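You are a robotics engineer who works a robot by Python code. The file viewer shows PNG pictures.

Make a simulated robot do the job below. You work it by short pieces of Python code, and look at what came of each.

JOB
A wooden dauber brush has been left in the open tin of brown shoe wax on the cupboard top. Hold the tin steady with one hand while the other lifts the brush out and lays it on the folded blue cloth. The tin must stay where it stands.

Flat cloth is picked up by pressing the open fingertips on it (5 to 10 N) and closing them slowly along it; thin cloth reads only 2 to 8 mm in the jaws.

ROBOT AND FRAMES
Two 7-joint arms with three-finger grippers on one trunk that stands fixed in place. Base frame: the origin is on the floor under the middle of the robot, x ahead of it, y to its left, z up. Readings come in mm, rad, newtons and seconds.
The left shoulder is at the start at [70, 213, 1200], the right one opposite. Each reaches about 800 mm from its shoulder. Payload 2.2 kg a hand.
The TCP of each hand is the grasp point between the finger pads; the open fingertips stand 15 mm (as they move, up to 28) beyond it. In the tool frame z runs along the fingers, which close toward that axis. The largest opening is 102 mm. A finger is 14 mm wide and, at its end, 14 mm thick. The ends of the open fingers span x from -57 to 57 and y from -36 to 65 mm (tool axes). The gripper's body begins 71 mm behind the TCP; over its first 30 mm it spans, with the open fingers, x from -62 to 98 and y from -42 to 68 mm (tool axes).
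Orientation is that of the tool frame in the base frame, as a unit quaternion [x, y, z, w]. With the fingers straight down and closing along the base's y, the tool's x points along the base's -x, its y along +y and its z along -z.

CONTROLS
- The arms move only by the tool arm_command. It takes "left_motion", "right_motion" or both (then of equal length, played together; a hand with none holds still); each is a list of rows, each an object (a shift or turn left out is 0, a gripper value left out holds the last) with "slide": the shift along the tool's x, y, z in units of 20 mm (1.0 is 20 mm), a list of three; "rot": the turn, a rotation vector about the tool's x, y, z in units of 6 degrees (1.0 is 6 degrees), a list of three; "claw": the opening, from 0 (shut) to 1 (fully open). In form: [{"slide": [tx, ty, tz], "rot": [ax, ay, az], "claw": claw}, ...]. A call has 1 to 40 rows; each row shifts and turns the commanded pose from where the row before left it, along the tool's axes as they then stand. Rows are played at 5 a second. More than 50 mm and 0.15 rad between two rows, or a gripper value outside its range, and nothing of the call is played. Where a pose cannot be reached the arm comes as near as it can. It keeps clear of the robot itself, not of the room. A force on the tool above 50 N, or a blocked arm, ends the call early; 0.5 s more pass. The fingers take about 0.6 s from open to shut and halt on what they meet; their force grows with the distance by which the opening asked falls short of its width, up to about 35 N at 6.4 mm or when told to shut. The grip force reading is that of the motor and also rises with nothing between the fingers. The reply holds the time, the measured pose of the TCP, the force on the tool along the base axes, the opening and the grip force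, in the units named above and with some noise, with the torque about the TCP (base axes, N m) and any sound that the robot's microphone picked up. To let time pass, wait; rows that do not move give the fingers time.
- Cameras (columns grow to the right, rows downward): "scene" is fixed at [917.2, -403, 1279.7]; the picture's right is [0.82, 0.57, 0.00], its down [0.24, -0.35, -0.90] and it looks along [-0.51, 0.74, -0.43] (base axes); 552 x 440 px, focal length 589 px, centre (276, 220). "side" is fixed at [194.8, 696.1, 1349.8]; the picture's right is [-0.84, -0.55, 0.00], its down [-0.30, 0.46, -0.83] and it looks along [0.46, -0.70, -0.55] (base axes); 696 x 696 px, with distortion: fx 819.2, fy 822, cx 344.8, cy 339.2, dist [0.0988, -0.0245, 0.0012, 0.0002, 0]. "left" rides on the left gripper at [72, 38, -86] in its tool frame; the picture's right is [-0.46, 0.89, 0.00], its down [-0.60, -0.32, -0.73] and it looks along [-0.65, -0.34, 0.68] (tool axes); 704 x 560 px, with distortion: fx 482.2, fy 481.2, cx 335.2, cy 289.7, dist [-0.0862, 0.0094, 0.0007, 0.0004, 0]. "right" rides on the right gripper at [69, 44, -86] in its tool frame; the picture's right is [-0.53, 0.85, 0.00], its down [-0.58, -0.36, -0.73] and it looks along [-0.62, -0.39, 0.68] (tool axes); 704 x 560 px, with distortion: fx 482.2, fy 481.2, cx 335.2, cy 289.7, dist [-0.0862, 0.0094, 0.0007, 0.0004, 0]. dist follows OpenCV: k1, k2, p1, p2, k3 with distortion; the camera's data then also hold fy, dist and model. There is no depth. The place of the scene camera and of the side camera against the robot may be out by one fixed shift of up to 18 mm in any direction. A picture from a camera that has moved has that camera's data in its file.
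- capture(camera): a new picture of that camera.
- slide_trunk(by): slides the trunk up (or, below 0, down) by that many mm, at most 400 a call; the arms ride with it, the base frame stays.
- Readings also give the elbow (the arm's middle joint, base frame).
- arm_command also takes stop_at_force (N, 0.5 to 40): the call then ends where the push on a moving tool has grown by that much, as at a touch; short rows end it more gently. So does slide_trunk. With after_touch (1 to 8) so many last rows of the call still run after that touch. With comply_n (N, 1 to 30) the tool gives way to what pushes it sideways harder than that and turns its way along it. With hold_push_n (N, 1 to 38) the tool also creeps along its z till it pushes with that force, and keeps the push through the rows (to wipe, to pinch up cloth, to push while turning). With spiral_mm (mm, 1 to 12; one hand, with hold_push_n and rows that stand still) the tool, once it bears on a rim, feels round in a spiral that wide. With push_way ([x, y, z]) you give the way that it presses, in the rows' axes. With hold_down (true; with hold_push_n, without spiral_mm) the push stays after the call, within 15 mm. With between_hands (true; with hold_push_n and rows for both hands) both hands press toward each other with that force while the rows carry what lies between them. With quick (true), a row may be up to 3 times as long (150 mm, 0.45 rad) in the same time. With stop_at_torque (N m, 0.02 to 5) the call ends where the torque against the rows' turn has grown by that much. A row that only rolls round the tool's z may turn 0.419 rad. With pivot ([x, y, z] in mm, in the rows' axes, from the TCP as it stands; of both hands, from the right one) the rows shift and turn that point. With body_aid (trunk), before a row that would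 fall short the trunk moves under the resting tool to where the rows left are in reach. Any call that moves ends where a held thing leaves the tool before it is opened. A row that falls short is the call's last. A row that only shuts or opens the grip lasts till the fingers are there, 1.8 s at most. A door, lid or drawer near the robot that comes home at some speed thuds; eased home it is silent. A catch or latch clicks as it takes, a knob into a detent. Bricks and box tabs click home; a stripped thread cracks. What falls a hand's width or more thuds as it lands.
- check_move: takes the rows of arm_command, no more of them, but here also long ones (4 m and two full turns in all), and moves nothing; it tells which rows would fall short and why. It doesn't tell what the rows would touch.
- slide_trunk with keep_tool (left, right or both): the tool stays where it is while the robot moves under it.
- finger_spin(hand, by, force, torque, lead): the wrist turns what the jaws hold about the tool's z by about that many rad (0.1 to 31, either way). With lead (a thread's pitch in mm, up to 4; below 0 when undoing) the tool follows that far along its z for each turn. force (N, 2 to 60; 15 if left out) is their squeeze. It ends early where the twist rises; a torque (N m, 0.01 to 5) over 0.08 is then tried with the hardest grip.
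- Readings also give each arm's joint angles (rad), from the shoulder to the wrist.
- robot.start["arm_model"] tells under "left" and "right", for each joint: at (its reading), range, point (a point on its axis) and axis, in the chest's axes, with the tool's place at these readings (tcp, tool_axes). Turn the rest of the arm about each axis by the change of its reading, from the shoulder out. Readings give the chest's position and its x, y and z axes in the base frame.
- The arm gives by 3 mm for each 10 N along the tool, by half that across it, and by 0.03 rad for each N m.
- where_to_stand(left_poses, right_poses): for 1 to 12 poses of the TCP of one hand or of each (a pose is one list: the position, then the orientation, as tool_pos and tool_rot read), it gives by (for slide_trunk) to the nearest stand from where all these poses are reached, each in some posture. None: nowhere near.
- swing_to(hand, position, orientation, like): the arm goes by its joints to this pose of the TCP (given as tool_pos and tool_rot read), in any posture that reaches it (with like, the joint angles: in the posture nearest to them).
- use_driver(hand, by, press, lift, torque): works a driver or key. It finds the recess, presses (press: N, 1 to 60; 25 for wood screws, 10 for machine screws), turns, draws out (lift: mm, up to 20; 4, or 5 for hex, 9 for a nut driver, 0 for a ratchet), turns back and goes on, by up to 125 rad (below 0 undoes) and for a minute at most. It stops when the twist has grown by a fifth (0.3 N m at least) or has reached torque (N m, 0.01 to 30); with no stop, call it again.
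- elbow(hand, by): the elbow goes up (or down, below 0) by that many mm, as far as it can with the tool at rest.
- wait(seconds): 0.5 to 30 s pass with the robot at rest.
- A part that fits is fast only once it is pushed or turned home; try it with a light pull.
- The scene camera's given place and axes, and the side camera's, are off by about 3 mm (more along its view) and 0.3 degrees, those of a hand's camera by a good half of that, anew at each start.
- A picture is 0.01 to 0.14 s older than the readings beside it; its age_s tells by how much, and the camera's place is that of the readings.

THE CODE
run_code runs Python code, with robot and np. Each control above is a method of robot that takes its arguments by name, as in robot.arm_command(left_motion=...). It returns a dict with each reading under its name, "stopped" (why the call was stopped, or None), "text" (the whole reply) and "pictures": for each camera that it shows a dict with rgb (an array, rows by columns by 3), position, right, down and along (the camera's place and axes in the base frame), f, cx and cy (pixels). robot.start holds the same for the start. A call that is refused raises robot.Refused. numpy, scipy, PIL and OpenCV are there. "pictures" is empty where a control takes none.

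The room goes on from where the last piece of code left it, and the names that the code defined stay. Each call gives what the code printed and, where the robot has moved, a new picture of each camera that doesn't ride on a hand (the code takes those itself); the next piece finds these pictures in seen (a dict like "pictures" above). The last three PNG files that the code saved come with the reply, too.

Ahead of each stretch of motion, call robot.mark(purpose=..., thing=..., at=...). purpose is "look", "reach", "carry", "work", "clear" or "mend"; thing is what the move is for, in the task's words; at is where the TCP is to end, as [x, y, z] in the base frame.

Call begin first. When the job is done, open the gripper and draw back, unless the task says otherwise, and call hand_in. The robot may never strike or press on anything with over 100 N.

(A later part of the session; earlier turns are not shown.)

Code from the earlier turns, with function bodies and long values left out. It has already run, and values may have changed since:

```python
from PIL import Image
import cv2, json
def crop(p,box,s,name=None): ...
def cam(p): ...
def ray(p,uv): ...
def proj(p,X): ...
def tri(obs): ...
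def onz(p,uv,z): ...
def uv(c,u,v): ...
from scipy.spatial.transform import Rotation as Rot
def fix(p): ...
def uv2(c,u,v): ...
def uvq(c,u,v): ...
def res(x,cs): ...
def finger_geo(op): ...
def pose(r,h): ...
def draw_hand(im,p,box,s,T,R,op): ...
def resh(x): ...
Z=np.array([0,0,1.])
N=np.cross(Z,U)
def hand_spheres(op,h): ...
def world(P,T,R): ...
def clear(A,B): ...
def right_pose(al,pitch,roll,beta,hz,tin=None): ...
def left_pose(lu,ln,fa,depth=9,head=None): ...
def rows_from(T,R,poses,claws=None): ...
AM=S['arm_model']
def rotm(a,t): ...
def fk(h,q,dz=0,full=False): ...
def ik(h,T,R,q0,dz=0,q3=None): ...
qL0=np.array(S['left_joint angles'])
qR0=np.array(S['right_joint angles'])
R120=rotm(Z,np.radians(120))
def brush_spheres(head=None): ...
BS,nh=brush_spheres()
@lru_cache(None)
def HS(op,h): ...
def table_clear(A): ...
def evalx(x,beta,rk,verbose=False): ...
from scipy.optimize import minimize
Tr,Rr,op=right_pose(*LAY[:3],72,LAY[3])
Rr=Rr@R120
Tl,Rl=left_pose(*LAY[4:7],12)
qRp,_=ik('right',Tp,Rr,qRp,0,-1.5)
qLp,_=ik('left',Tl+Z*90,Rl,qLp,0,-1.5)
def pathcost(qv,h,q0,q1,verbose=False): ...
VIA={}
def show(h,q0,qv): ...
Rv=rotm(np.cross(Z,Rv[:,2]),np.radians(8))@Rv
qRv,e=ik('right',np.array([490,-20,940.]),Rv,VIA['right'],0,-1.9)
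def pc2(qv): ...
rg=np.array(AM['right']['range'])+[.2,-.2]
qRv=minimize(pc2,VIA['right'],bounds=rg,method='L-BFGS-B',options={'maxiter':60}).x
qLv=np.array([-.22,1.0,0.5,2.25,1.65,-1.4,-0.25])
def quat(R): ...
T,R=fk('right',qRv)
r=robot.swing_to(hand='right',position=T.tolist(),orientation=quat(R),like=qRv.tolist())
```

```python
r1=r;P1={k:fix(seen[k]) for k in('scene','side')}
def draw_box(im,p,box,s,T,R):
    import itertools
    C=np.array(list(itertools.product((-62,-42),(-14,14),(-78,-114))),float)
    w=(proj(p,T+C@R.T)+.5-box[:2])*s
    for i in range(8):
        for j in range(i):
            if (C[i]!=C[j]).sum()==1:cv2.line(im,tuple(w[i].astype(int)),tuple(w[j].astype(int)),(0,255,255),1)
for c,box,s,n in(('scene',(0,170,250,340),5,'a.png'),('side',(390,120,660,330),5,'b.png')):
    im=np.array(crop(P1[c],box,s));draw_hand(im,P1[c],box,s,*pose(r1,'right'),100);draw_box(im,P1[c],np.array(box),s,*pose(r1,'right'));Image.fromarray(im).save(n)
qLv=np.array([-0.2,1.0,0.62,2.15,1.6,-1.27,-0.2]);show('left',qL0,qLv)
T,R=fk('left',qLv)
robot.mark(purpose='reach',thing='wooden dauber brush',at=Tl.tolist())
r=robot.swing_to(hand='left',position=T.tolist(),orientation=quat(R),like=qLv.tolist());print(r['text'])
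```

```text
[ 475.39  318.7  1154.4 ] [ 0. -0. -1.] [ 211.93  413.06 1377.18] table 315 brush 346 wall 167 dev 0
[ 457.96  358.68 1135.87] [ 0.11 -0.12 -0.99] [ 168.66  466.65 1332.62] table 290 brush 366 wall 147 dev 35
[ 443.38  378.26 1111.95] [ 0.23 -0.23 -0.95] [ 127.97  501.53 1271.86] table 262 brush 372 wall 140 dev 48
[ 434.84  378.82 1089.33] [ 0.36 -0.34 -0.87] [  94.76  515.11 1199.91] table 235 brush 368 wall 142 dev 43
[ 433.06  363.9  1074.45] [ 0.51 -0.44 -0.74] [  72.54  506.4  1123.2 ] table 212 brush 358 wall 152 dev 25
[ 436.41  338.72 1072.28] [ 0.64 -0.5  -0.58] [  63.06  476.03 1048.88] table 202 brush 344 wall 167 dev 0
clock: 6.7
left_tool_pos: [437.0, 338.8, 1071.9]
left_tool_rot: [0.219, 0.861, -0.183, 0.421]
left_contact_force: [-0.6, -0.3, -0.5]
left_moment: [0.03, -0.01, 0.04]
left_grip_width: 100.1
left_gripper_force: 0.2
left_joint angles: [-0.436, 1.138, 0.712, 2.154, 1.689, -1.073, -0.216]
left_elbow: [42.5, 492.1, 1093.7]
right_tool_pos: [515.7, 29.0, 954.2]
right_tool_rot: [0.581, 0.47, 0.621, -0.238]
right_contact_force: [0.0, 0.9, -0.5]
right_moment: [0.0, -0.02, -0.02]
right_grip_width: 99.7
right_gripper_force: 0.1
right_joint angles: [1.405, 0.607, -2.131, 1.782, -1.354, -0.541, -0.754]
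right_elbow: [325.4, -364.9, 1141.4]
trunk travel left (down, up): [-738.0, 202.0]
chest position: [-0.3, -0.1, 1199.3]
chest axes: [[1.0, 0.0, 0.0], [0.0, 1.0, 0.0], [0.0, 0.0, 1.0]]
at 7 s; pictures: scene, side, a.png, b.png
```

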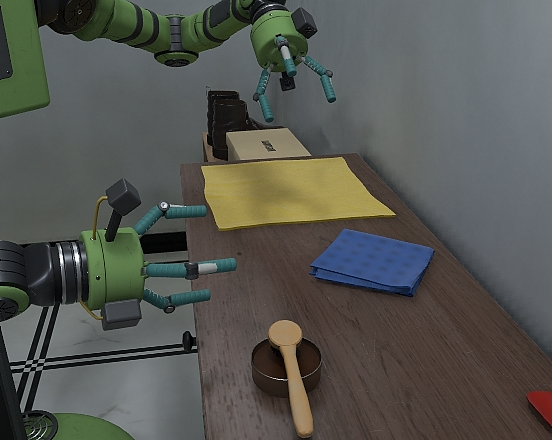

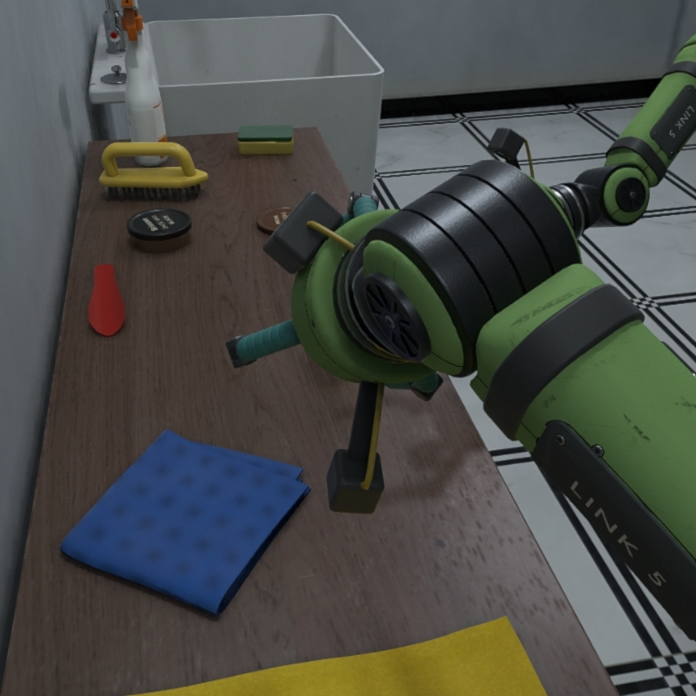

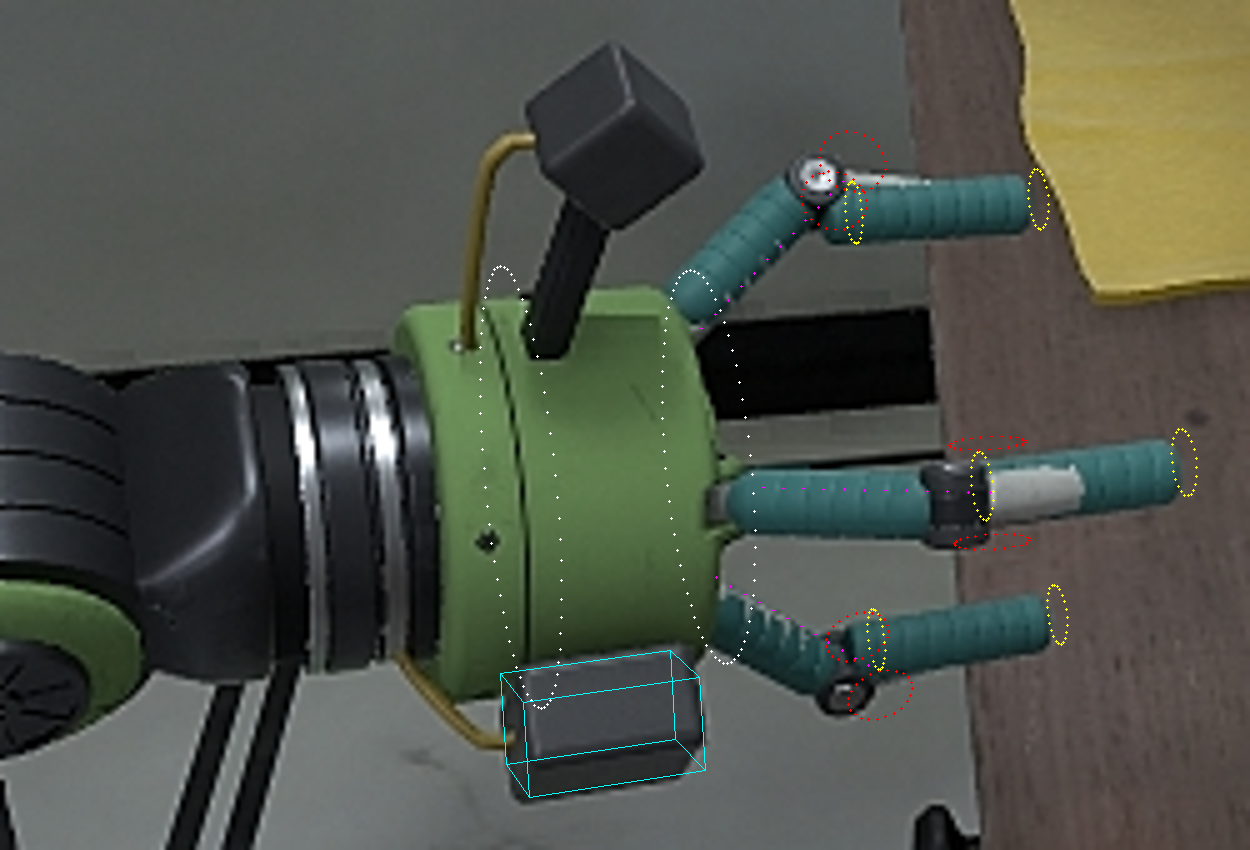

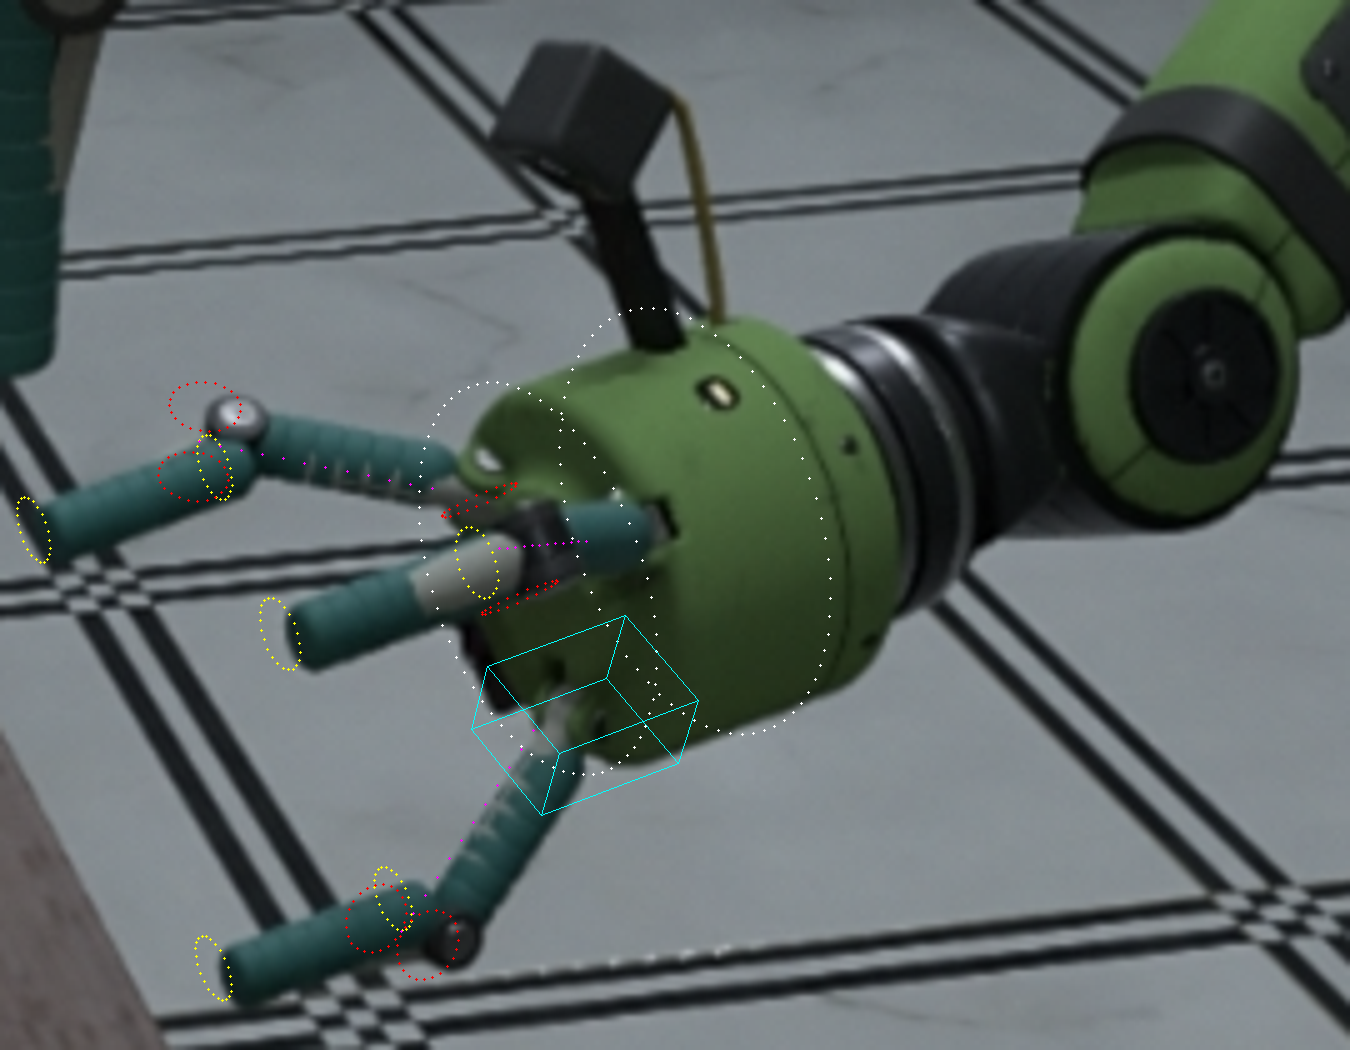

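```python
from scipy.interpolate import CubicSpline,PchipInterpolator
def ease(t): return t*t*(3-2*t)
def bez(Ps,t):
    Ps=[np.array(p,float) for p in Ps]
    while len(Ps)>1: Ps=[a+(b-a)*t for a,b in zip(Ps,Ps[1:])]
    return Ps[0]
def slerp(Ra,Rb,t): return Ra@Rot.from_rotvec(Rot.from_matrix(Ra.T@Rb).as_rotvec()*t).as_matrix()
def curve(Ps,Ra,Rb,n,f=ease): return [(bez(Ps,f((i+1)/n)),slerp(Ra,Rb,f((i+1)/n))) for i in range(n)]
def lim(rows): return max(np.linalg.norm(x['slide'])*20 for x in rows),max(np.radians(np.linalg.norm(x['rot'])*6) for x in rows)
LAY=[-42,14,-1.5,18,1.8,-2,62,45];evalx(LAY,72,120,True)
Tr,Rr,op=right_pose(*LAY[:3],72,LAY[3]);Rr=Rr@R120
Tl,Rl=left_pose(*LAY[4:7],12)
FW=Rr[:,2]*[1,1,0];FW/=np.linalg.norm(FW)
Tp=Tr-FW*45+Z*14;Th=Tl+Z*105
TLc,RLc=pose(r,'left');TRc,RRc=pose(r,'right')
n=16
pr=curve([TRc,Tp-FW*25+Z*25,Tp],RRc,Rr,n);pl=curve([TLc,Th+Z*70+[0,50,0],Th],RLc,Rl,n)
cl_=np.linspace(1,.5,n)
print([round(clear(world(HS(100,'right'),*a),world(HS(round(c*100),'left'),*b))) for a,b,c in zip(pr,pl,cl_)],[round(table_clear(world(HS(100,'right'),*a))) for a in pr])
rr=rows_from(TRc,RRc,pr);lr=rows_from(TLc,RLc,pl,cl_);print(lim(rr),lim(lr))
ax=np.cross(FW,Z)
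Rx=rotm(ax,np.radians(12))@Rl;print(Rx[:,2])
Rplace=rotm(Z,np.radians(10))@rotm(N,np.radians(-3))@Rl
ext_l=[(Th,Rl),(Tl,Rl),(Tl+Z*15,Rl),(Tl+Z*20+FW*50,Rx),(np.array([640,180,940.]),Rx),(np.array([537,374,900.]),Rplace),(np.array([537,374,870.]),Rplace)]
ext_r=[(Tr,Rr)]*len(ext_l)
print(robot.check_move(left_motion=rows_from(TLc,RLc,pl+ext_l),right_motion=rows_from(TRc,RRc,pr+ext_r))['text'])
```

```text
[-42, 14, -1.5, 18, 1.8, -2, 62, 45] hands 4.4 fing-table 8.9 body-table 7.2 neck 5.0 right-brush 15.2 top 19.2 mis 13.3 reach 560 op 89.9
[243, 226, 202, 174, 146, 119, 98, 82, 69, 57, 48, 42, 37, 33, 31, 29] [68, 65, 60, 54, 48, 41, 36, 32, 29, 27, 26, 26, 25, 24, 23, 23]
(np.float64(7.6276608291688905), np.float64(0.13017115745477015)) (np.float64(37.34713558294802), np.float64(0.11719121465571997))
[ 0.21  0.05 -0.98]
every row is in reach
at 7 s; pictures: scene, side
```

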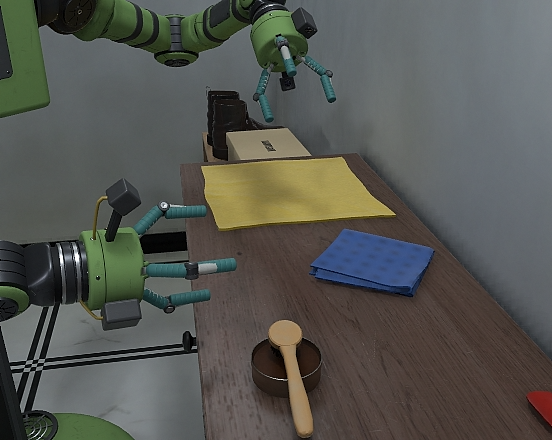

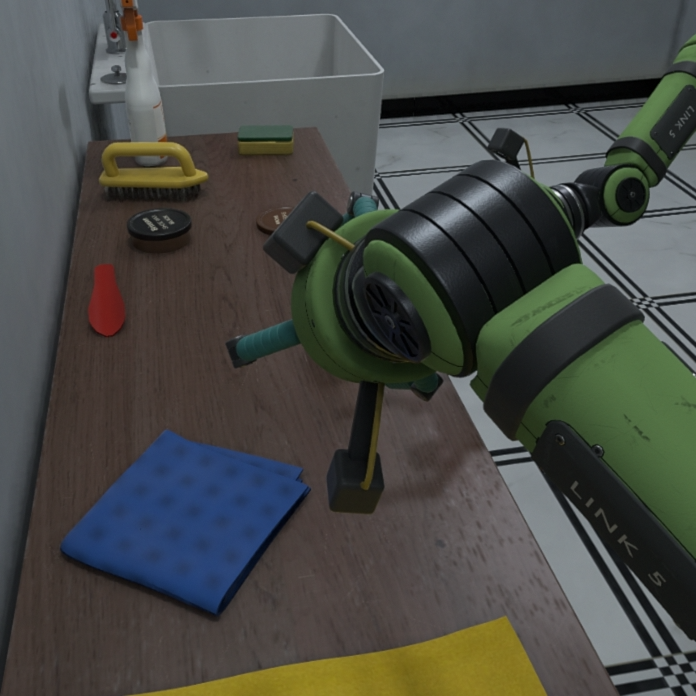

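```python
def cap(h): return robot.capture(camera=h)['pictures'][h]
P2={h:cap(h) for h in('left','right')};P2['scene']=fix(seen['scene']);r2=r
robot.mark(purpose='reach',thing='tin of brown shoe wax',at=Tr.tolist())
r=robot.arm_command(left_motion=lr,right_motion=rr);print(r['text']);print(Tp,Th)
def err(r,h,T,R):
    t,m=pose(r,h);return t-T,np.degrees(Rot.from_matrix(m@R.T).as_rotvec())
print(err(r,'right',Tp,Rr),err(r,'left',Th,Rl))
r3=r;P3={h:cap(h) for h in('left','right')}
for h in P3:crop(P3[h],(0,0,704,560),2,h+'.png')
```

```text
clock: 9.3
left_tool_pos: [577.2, 124.5, 1034.2]
left_tool_rot: [0.476, 0.861, -0.066, 0.166]
left_contact_force: [1.1, -0.8, 0.5]
left_moment: [0.0, 0.01, -0.01]
left_grip_width: 69.7
left_gripper_force: 0.1
left_joint angles: [-1.162, 2.56, 1.044, 1.513, 1.977, -0.956, -0.234]
left_elbow: [319.5, 359.1, 1293.8]
left hand out of reach, approached as far as the arm can: row 10 (row 10: joint 1, 2 at its end (1 is at the shoulder); short by 23.0 mm and 0.105 rad)
right_tool_pos: [531.5, 47.0, 898.6]
right_tool_rot: [0.745, 0.026, 0.637, -0.197]
right_contact_force: [-0.2, 0.5, 0.0]
right_moment: [0.04, 0.02, -0.04]
right_grip_width: 99.7
right_gripper_force: 0.0
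right_joint angles: [0.981, 0.314, -1.852, 1.702, -0.651, -1.23, -0.997]
right_elbow: [310.5, -282.0, 1031.0]
left joints allow a turn about the tool's z of: [2.793, -3.142]
right joints allow a turn about the tool's z of: [5.061, -2.618]
trunk travel left (down, up): [-738.0, 202.0]
chest position: [-0.7, -0.5, 1199.9]
chest axes: [[1.0, -0.0001, 0.0004], [0.0001, 1.0, 0.0003], [-0.0004, -0.0003, 1.0]]
[544.67  47.74 882.49] [605.51  57.53 986.12]
(array([-13.17,  -0.74,  16.11]), array([-11.59,  -9.88,  19.82])) (array([-28.31,  66.97,  48.08]), array([-20.37, -10.87,  16.08]))
at 9 s; pictures: scene, side, left.png, right.png
```

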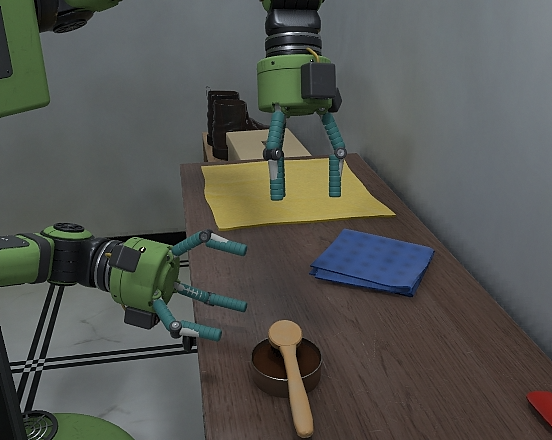

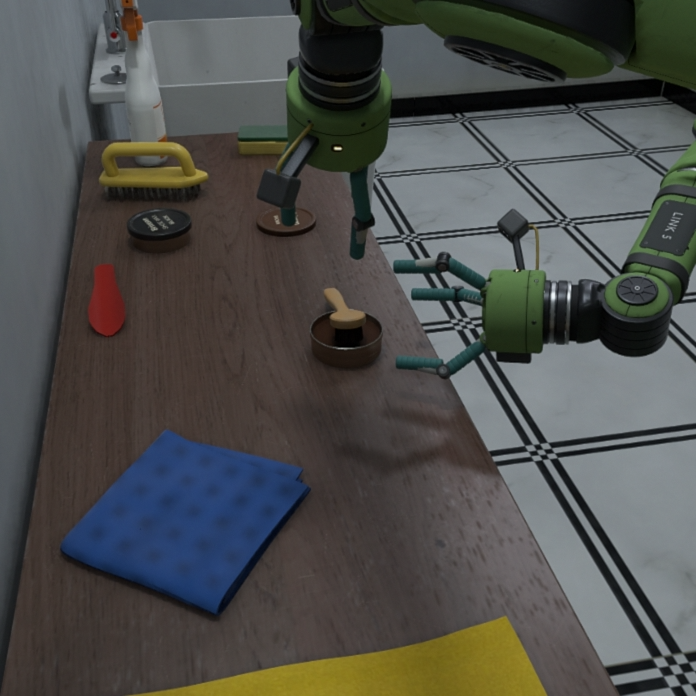

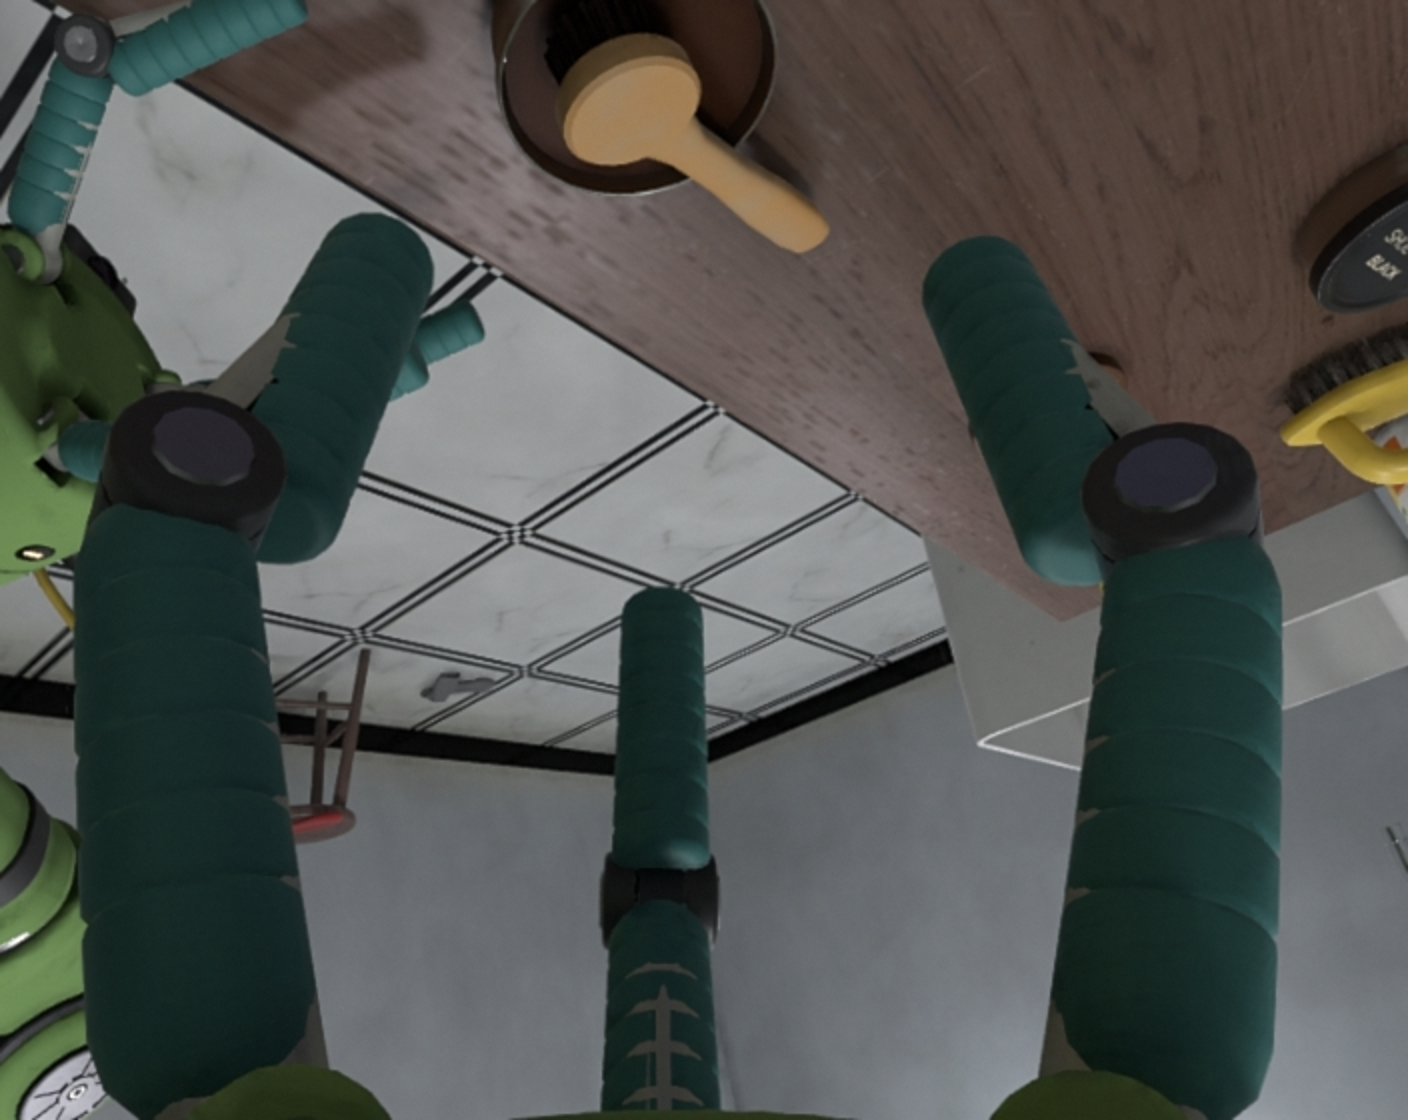

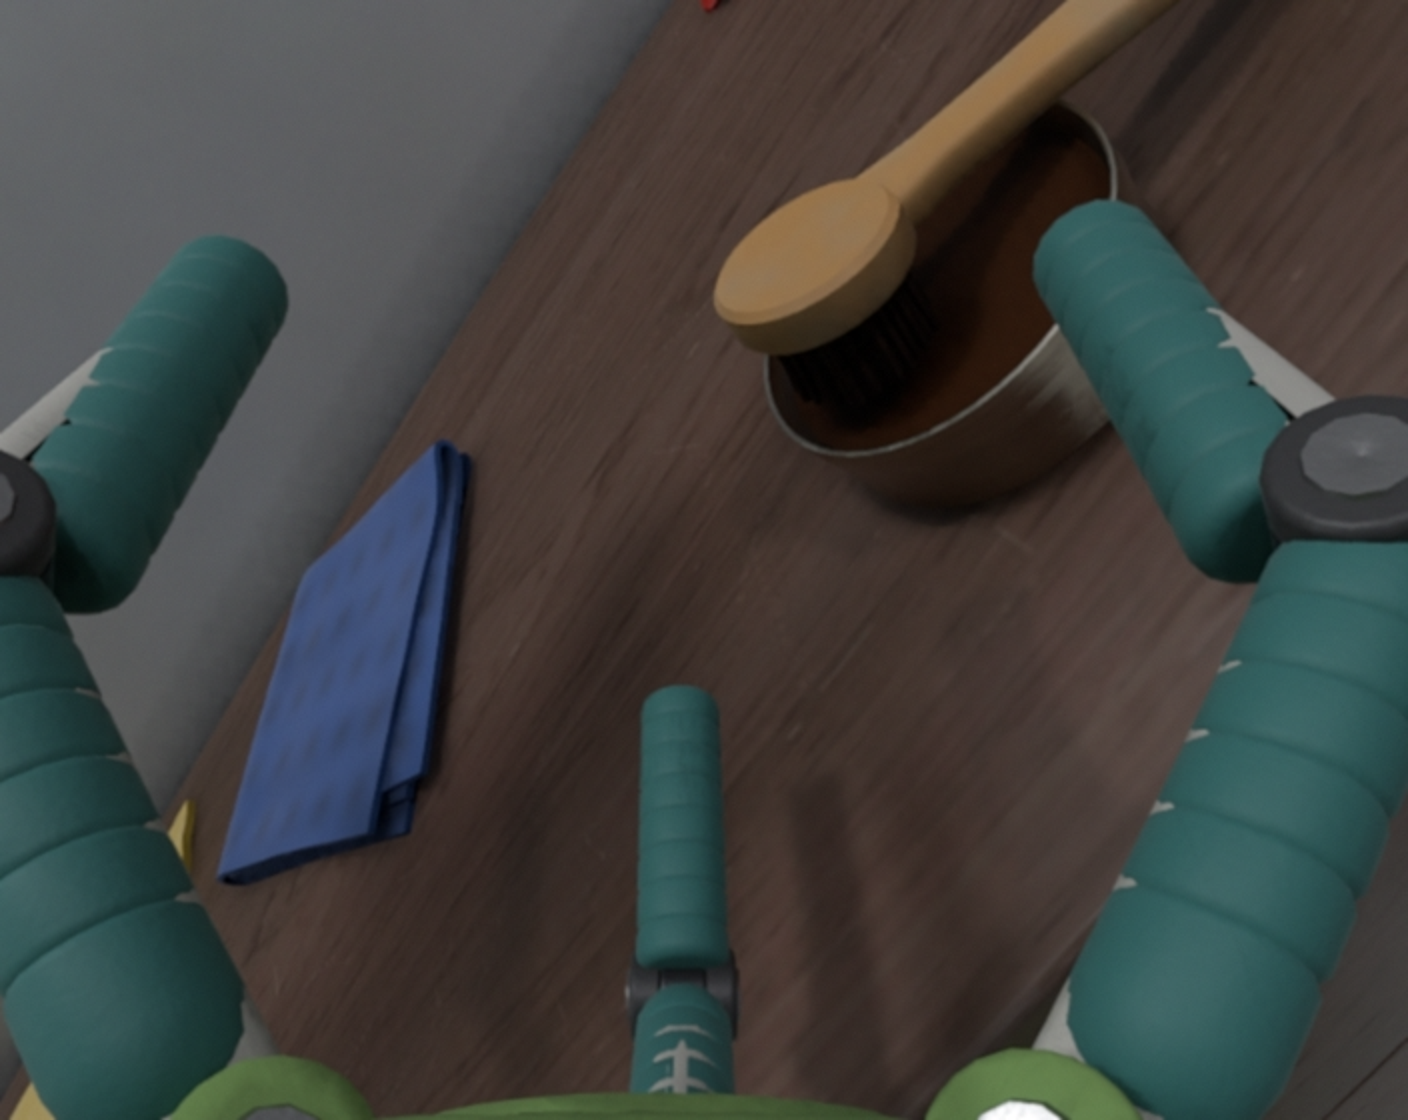

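```python
P3.update({k:fix(seen[k]) for k in('scene','side')})
qL3=np.array(r['left_joint angles']);AR=world(HS(100,'right'),*pose(r,'right'))
def two(qv,q1,verbose=False):
    ts=np.linspace(0,1,9)
    F=[fk('left',qL3+(qv-qL3)*t,0,True) for t in ts]+[fk('left',qv+(q1-qv)*t,0,True) for t in ts[1:]]
    P=np.array([f[0] for f in F]);Rs=[f[1] for f in F]
    L=np.linalg.norm(np.diff(P,axis=0),axis=1).sum();A=sum(Rot.from_matrix(a.T@b).magnitude() for a,b in zip(Rs,Rs[1:]))
    if verbose:print(L,A)
    return L+100*A+15*(np.linalg.norm(qv-qL3)+np.linalg.norm(q1-qv))+.05*(np.maximum(0,1030-P[:-3,2])**2).sum()+5000*max(0,.6-qv[0])**2
rg=np.array(AM['left']['range'])+[.15,-.15]
for q3 in(-1.0,-1.5):
    qLp,e=ik('left',Th,Rl,qLp,0,q3)
    s=minimize(two,[.8,1.1,-.5,2.1,1.6,-1.2,-.3],args=(qLp,),bounds=rg,method='L-BFGS-B',options={'maxiter':50});qLv=s.x;print(qLv,qLp,s.fun);two(qLv,qLp,True)
    show('left',qL3,qLv);show('left',qLv,qLp)
    print([round(clear(AR,world(HS(70,'left'),*fk('left',a+(b-a)*t)))) for a,b in((qL3,qLv),(qLv,qLp)) for t in np.linspace(0,1,9)])
    if q3==-1.0: keep=(qLv,qLp)
```

```text
[ 0.6   1.2   0.    2.36  1.65 -1.59 -0.22] [ 1.37  0.   -1.    0.76  0.97 -1.81 -0.68] 1097.4697121025968
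817.7186779354034 1.9608439954941965
[ 576.94  124.81 1031.61] [ 0.22 -0.27 -0.94] [ 319.21  358.07 1291.79] table 174 brush 154 wall 198 dev 0
[ 550.29  265.51 1103.82] [ 0.33 -0.1  -0.94] [ 238.21  426.43 1333.25] table 245 brush 261 wall 139 dev 107
[ 489.52  349.62 1134.92] [ 0.37 -0.06 -0.93] [ 154.75  478.08 1319.33] table 275 brush 346 wall 125 dev 142
[ 436.29  365.61 1129.69] [ 0.4  -0.14 -0.91] [ 102.53  508.23 1259.86] table 267 brush 373 wall 149 dev 127
[ 408.78  322.26 1119.84] [ 0.43 -0.27 -0.86] [ 102.71  513.91 1183.3 ] table 253 brush 359 wall 197 dev 78
[ 393.65  243.36 1130.98] [ 0.45 -0.4  -0.8 ] [ 154.86  494.36 1125.41] table 259 brush 350 wall 241 dev 0
[ 393.65  243.36 1130.98] [ 0.45 -0.4  -0.8 ] [ 154.86  494.36 1125.41] table 259 brush 350 wall 241 dev 0
[ 474.22  240.51 1111.07] [ 0.41 -0.49 -0.77] [ 211.39  457.22 1089.15] table 240 brush 299 wall 184 dev 52
[ 539.8   203.8  1069.12] [ 0.29 -0.52 -0.81] [ 269.98  404.13 1076.06] table 203 brush 228 wall 158 dev 67
[ 581.09  144.04 1024.53] [ 0.15 -0.45 -0.88] [ 320.9   338.83 1085.84] table 165 brush 156 wall 162 dev 49
[599.03  88.04 992.27] [ 0.03 -0.25 -0.97] [ 355.61  265.89 1114.21] table 142 brush 108 wall 186 dev 20
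[605.51  57.53 986.12] [ 0.    0.05 -1.  ] [ 368.33  190.27 1153.86] table 144 brush 103 wall 215 dev 0
[68, 147, 223, 274, 297, 295, 275, 247, 225, 225, 204, 177, 144, 102, 66, 43, 27, 26]
[ 0.71  1.46 -0.11  2.36  1.8  -1.38 -0.22] [ 1.54  0.06 -1.5   0.76  1.46 -1.63 -0.61] 1109.590348715923
807.8928769880107 2.114747560709027
[ 576.94  124.81 1031.61] [ 0.22 -0.27 -0.94] [ 319.21  358.07 1291.79] table 174 brush 154 wall 198 dev 0
[ 555.07  247.6  1110.38] [ 0.35 -0.12 -0.93] [ 242.91  415.51 1343.78] table 251 brush 258 wall 149 dev 96
[ 500.55  325.97 1153.49] [ 0.41 -0.07 -0.91] [ 160.37  462.45 1345.8 ] table 291 brush 344 wall 135 dev 130
[ 446.71  347.09 1160.63] [ 0.45 -0.13 -0.88] [ 101.02  495.65 1304.37] table 295 brush 381 wall 157 dev 117
[ 410.94  314.64 1155.43] [ 0.48 -0.27 -0.84] [  85.15  512.73 1242.09] table 287 brush 380 wall 203 dev 72
[ 384.69  247.4  1159.28] [ 0.48 -0.4  -0.78] [ 115.95  512.42 1189.22] table 287 brush 378 wall 247 dev 0
[ 384.69  247.4  1159.28] [ 0.48 -0.4  -0.78] [ 115.95  512.42 1189.22] table 287 brush 378 wall 247 dev 0
[ 460.49  239.63 1131.16] [ 0.38 -0.55 -0.75] [ 183.18  487.55 1139.13] table 260 brush 320 wall 192 dev 44
[ 522.3   191.92 1077.94] [ 0.22 -0.6  -0.77] [ 255.2   438.13 1117.09] table 213 brush 228 wall 172 dev 48
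[ 559.47  124.7  1022.33] [ 0.04 -0.52 -0.85] [ 317.88  369.51 1123.56] table 165 brush 138 wall 182 dev 23
[580.44  73.95 983.56] [-0.05 -0.29 -0.96] [ 359.31  288.76 1152.52] table 136 brush 89 wall 201 dev 18
[605.51  57.53 986.12] [ 0.    0.05 -1.  ] [ 372.44  203.55 1193.46] table 144 brush 103 wall 215 dev 0
[68, 142, 214, 265, 292, 297, 286, 267, 251, 251, 228, 192, 146, 98, 54, 21, 11, 26]
at 9 s; pictures: none, as the robot has not moved
```

```python
qLv,qLp=keep
T,R=fk('left',qLv)
robot.mark(purpose='mend',thing='wooden dauber brush',at=T.tolist())
r=robot.swing_to(hand='left',position=T.tolist(),orientation=quat(R),like=qLv.tolist());print(r['text'])
qa=np.array(r['left_joint angles'])
Th=Tl+Z*115+[0,14,0]
qLp,e=ik('left',Th,Rl,qLp,0,-1.0);print(qLp,e);show('left',qa,qLp)
print([round(clear(AR,world(HS(70,'left'),*fk('left',qa+(qLp-qa)*t)))) for t in np.linspace(0,1,12)])
```

```text
clock: 13.2
left_tool_pos: [393.7, 243.0, 1131.1]
left_tool_rot: [0.518, 0.795, -0.043, 0.313]
left_contact_force: [0.1, -0.2, -0.3]
left_moment: [-0.03, 0.0, 0.01]
left_grip_width: 69.7
left_gripper_force: 0.1
left_joint angles: [0.627, 1.353, -0.105, 2.368, 1.7, -1.435, -0.232]
left_elbow: [134.9, 506.2, 1163.3]
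right_tool_pos: [531.9, 48.0, 900.6]
right_tool_rot: [0.745, 0.027, 0.637, -0.196]
right_contact_force: [-1.0, 0.3, 0.4]
right_moment: [0.01, 0.04, -0.02]
right_grip_width: 99.7
right_gripper_force: 0.1
right_joint angles: [0.981, 0.316, -1.852, 1.702, -0.653, -1.23, -0.997]
right_elbow: [310.5, -282.0, 1031.0]
trunk travel left (down, up): [-738.0, 202.0]
chest position: [-1.5, 0.1, 1201.5]
chest axes: [[1.0, 0.0, 0.0], [0.0, 1.0, 0.0], [0.0, 0.0, 1.0]]
[ 1.38  0.05 -1.    0.8   0.99 -1.84 -0.68] 2.7923481654531385e-06
[ 393.47  243.41 1129.58] [ 0.46 -0.39 -0.8 ] [ 132.78  507.02 1161.1 ] table 258 brush 349 wall 241 dev 0
[ 474.99  252.73 1113.  ] [ 0.44 -0.46 -0.77] [ 191.79  477.17 1114.61] table 241 brush 303 wall 179 dev 59
[ 541.65  226.56 1072.05] [ 0.34 -0.48 -0.81] [ 255.32  427.29 1092.22] table 204 brush 237 wall 146 dev 80
[ 584.93  171.53 1028.53] [ 0.2  -0.42 -0.89] [ 312.35  361.41 1094.84] table 168 brush 166 wall 145 dev 65
[603.3  112.39 999.11] [ 0.06 -0.24 -0.97] [ 352.79  284.79 1118.7 ] table 148 brush 120 wall 169 dev 32
[605.51  71.53 996.12] [ 0.    0.05 -1.  ] [ 369.39  203.38 1156.2 ] table 154 brush 108 wall 205 dev 0
[223, 213, 201, 184, 164, 135, 105, 79, 59, 50, 44, 39]
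at 13 s; pictures: scene, side
```

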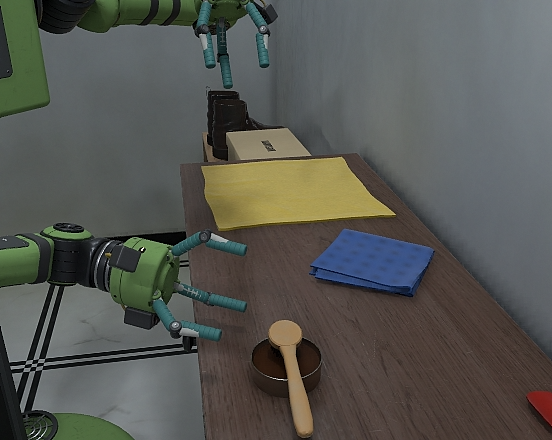

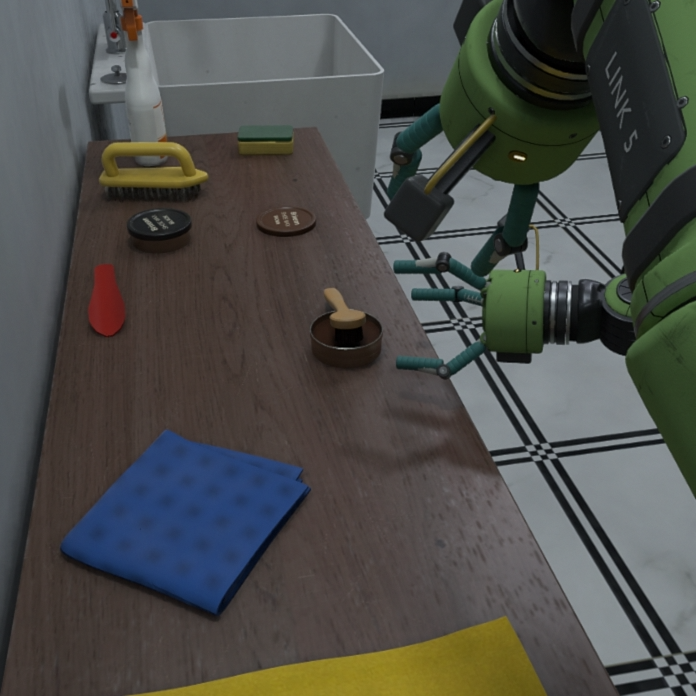

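```python
robot.mark(purpose='reach',thing='wooden dauber brush',at=Th.tolist())
r=robot.swing_to(hand='left',position=Th.tolist(),orientation=quat(Rl),like=qLp.tolist());print(r['text'])
r4=r;P4={h:cap(h) for h in('left','right')}
crop(P4['left'],(0,0,704,560),2,'left.png');crop(P4['right'],(340,0,600,280),4,'right.png')
```

```text
clock: 16.6
left_tool_pos: [604.9, 71.9, 995.2]
left_tool_rot: [0.605, 0.796, 0.021, -0.013]
left_contact_force: [-0.9, -0.3, -0.5]
left_moment: [0.0, 0.01, 0.0]
left_grip_width: 69.7
left_gripper_force: 0.0
left_joint angles: [1.368, 0.044, -0.984, 0.81, 0.967, -1.848, -0.677]
left_elbow: [369.6, 202.9, 1155.9]
right_tool_pos: [531.7, 48.3, 900.8]
right_tool_rot: [0.744, 0.027, 0.638, -0.196]
right_contact_force: [-0.1, -0.6, -0.2]
right_moment: [0.03, -0.02, 0.01]
right_grip_width: 99.7
right_gripper_force: 0.0
right_joint angles: [0.983, 0.316, -1.85, 1.707, -0.651, -1.23, -1.0]
right_elbow: [310.6, -280.3, 1027.1]
trunk travel left (down, up): [-738.0, 202.0]
chest position: [-0.5, 0.4, 1200.9]
chest axes: [[1.0, 0.0, 0.0], [0.0, 1.0, -0.0001], [0.0, 0.0001, 1.0]]
at 17 s; pictures: scene, side, left.png, right.png
```

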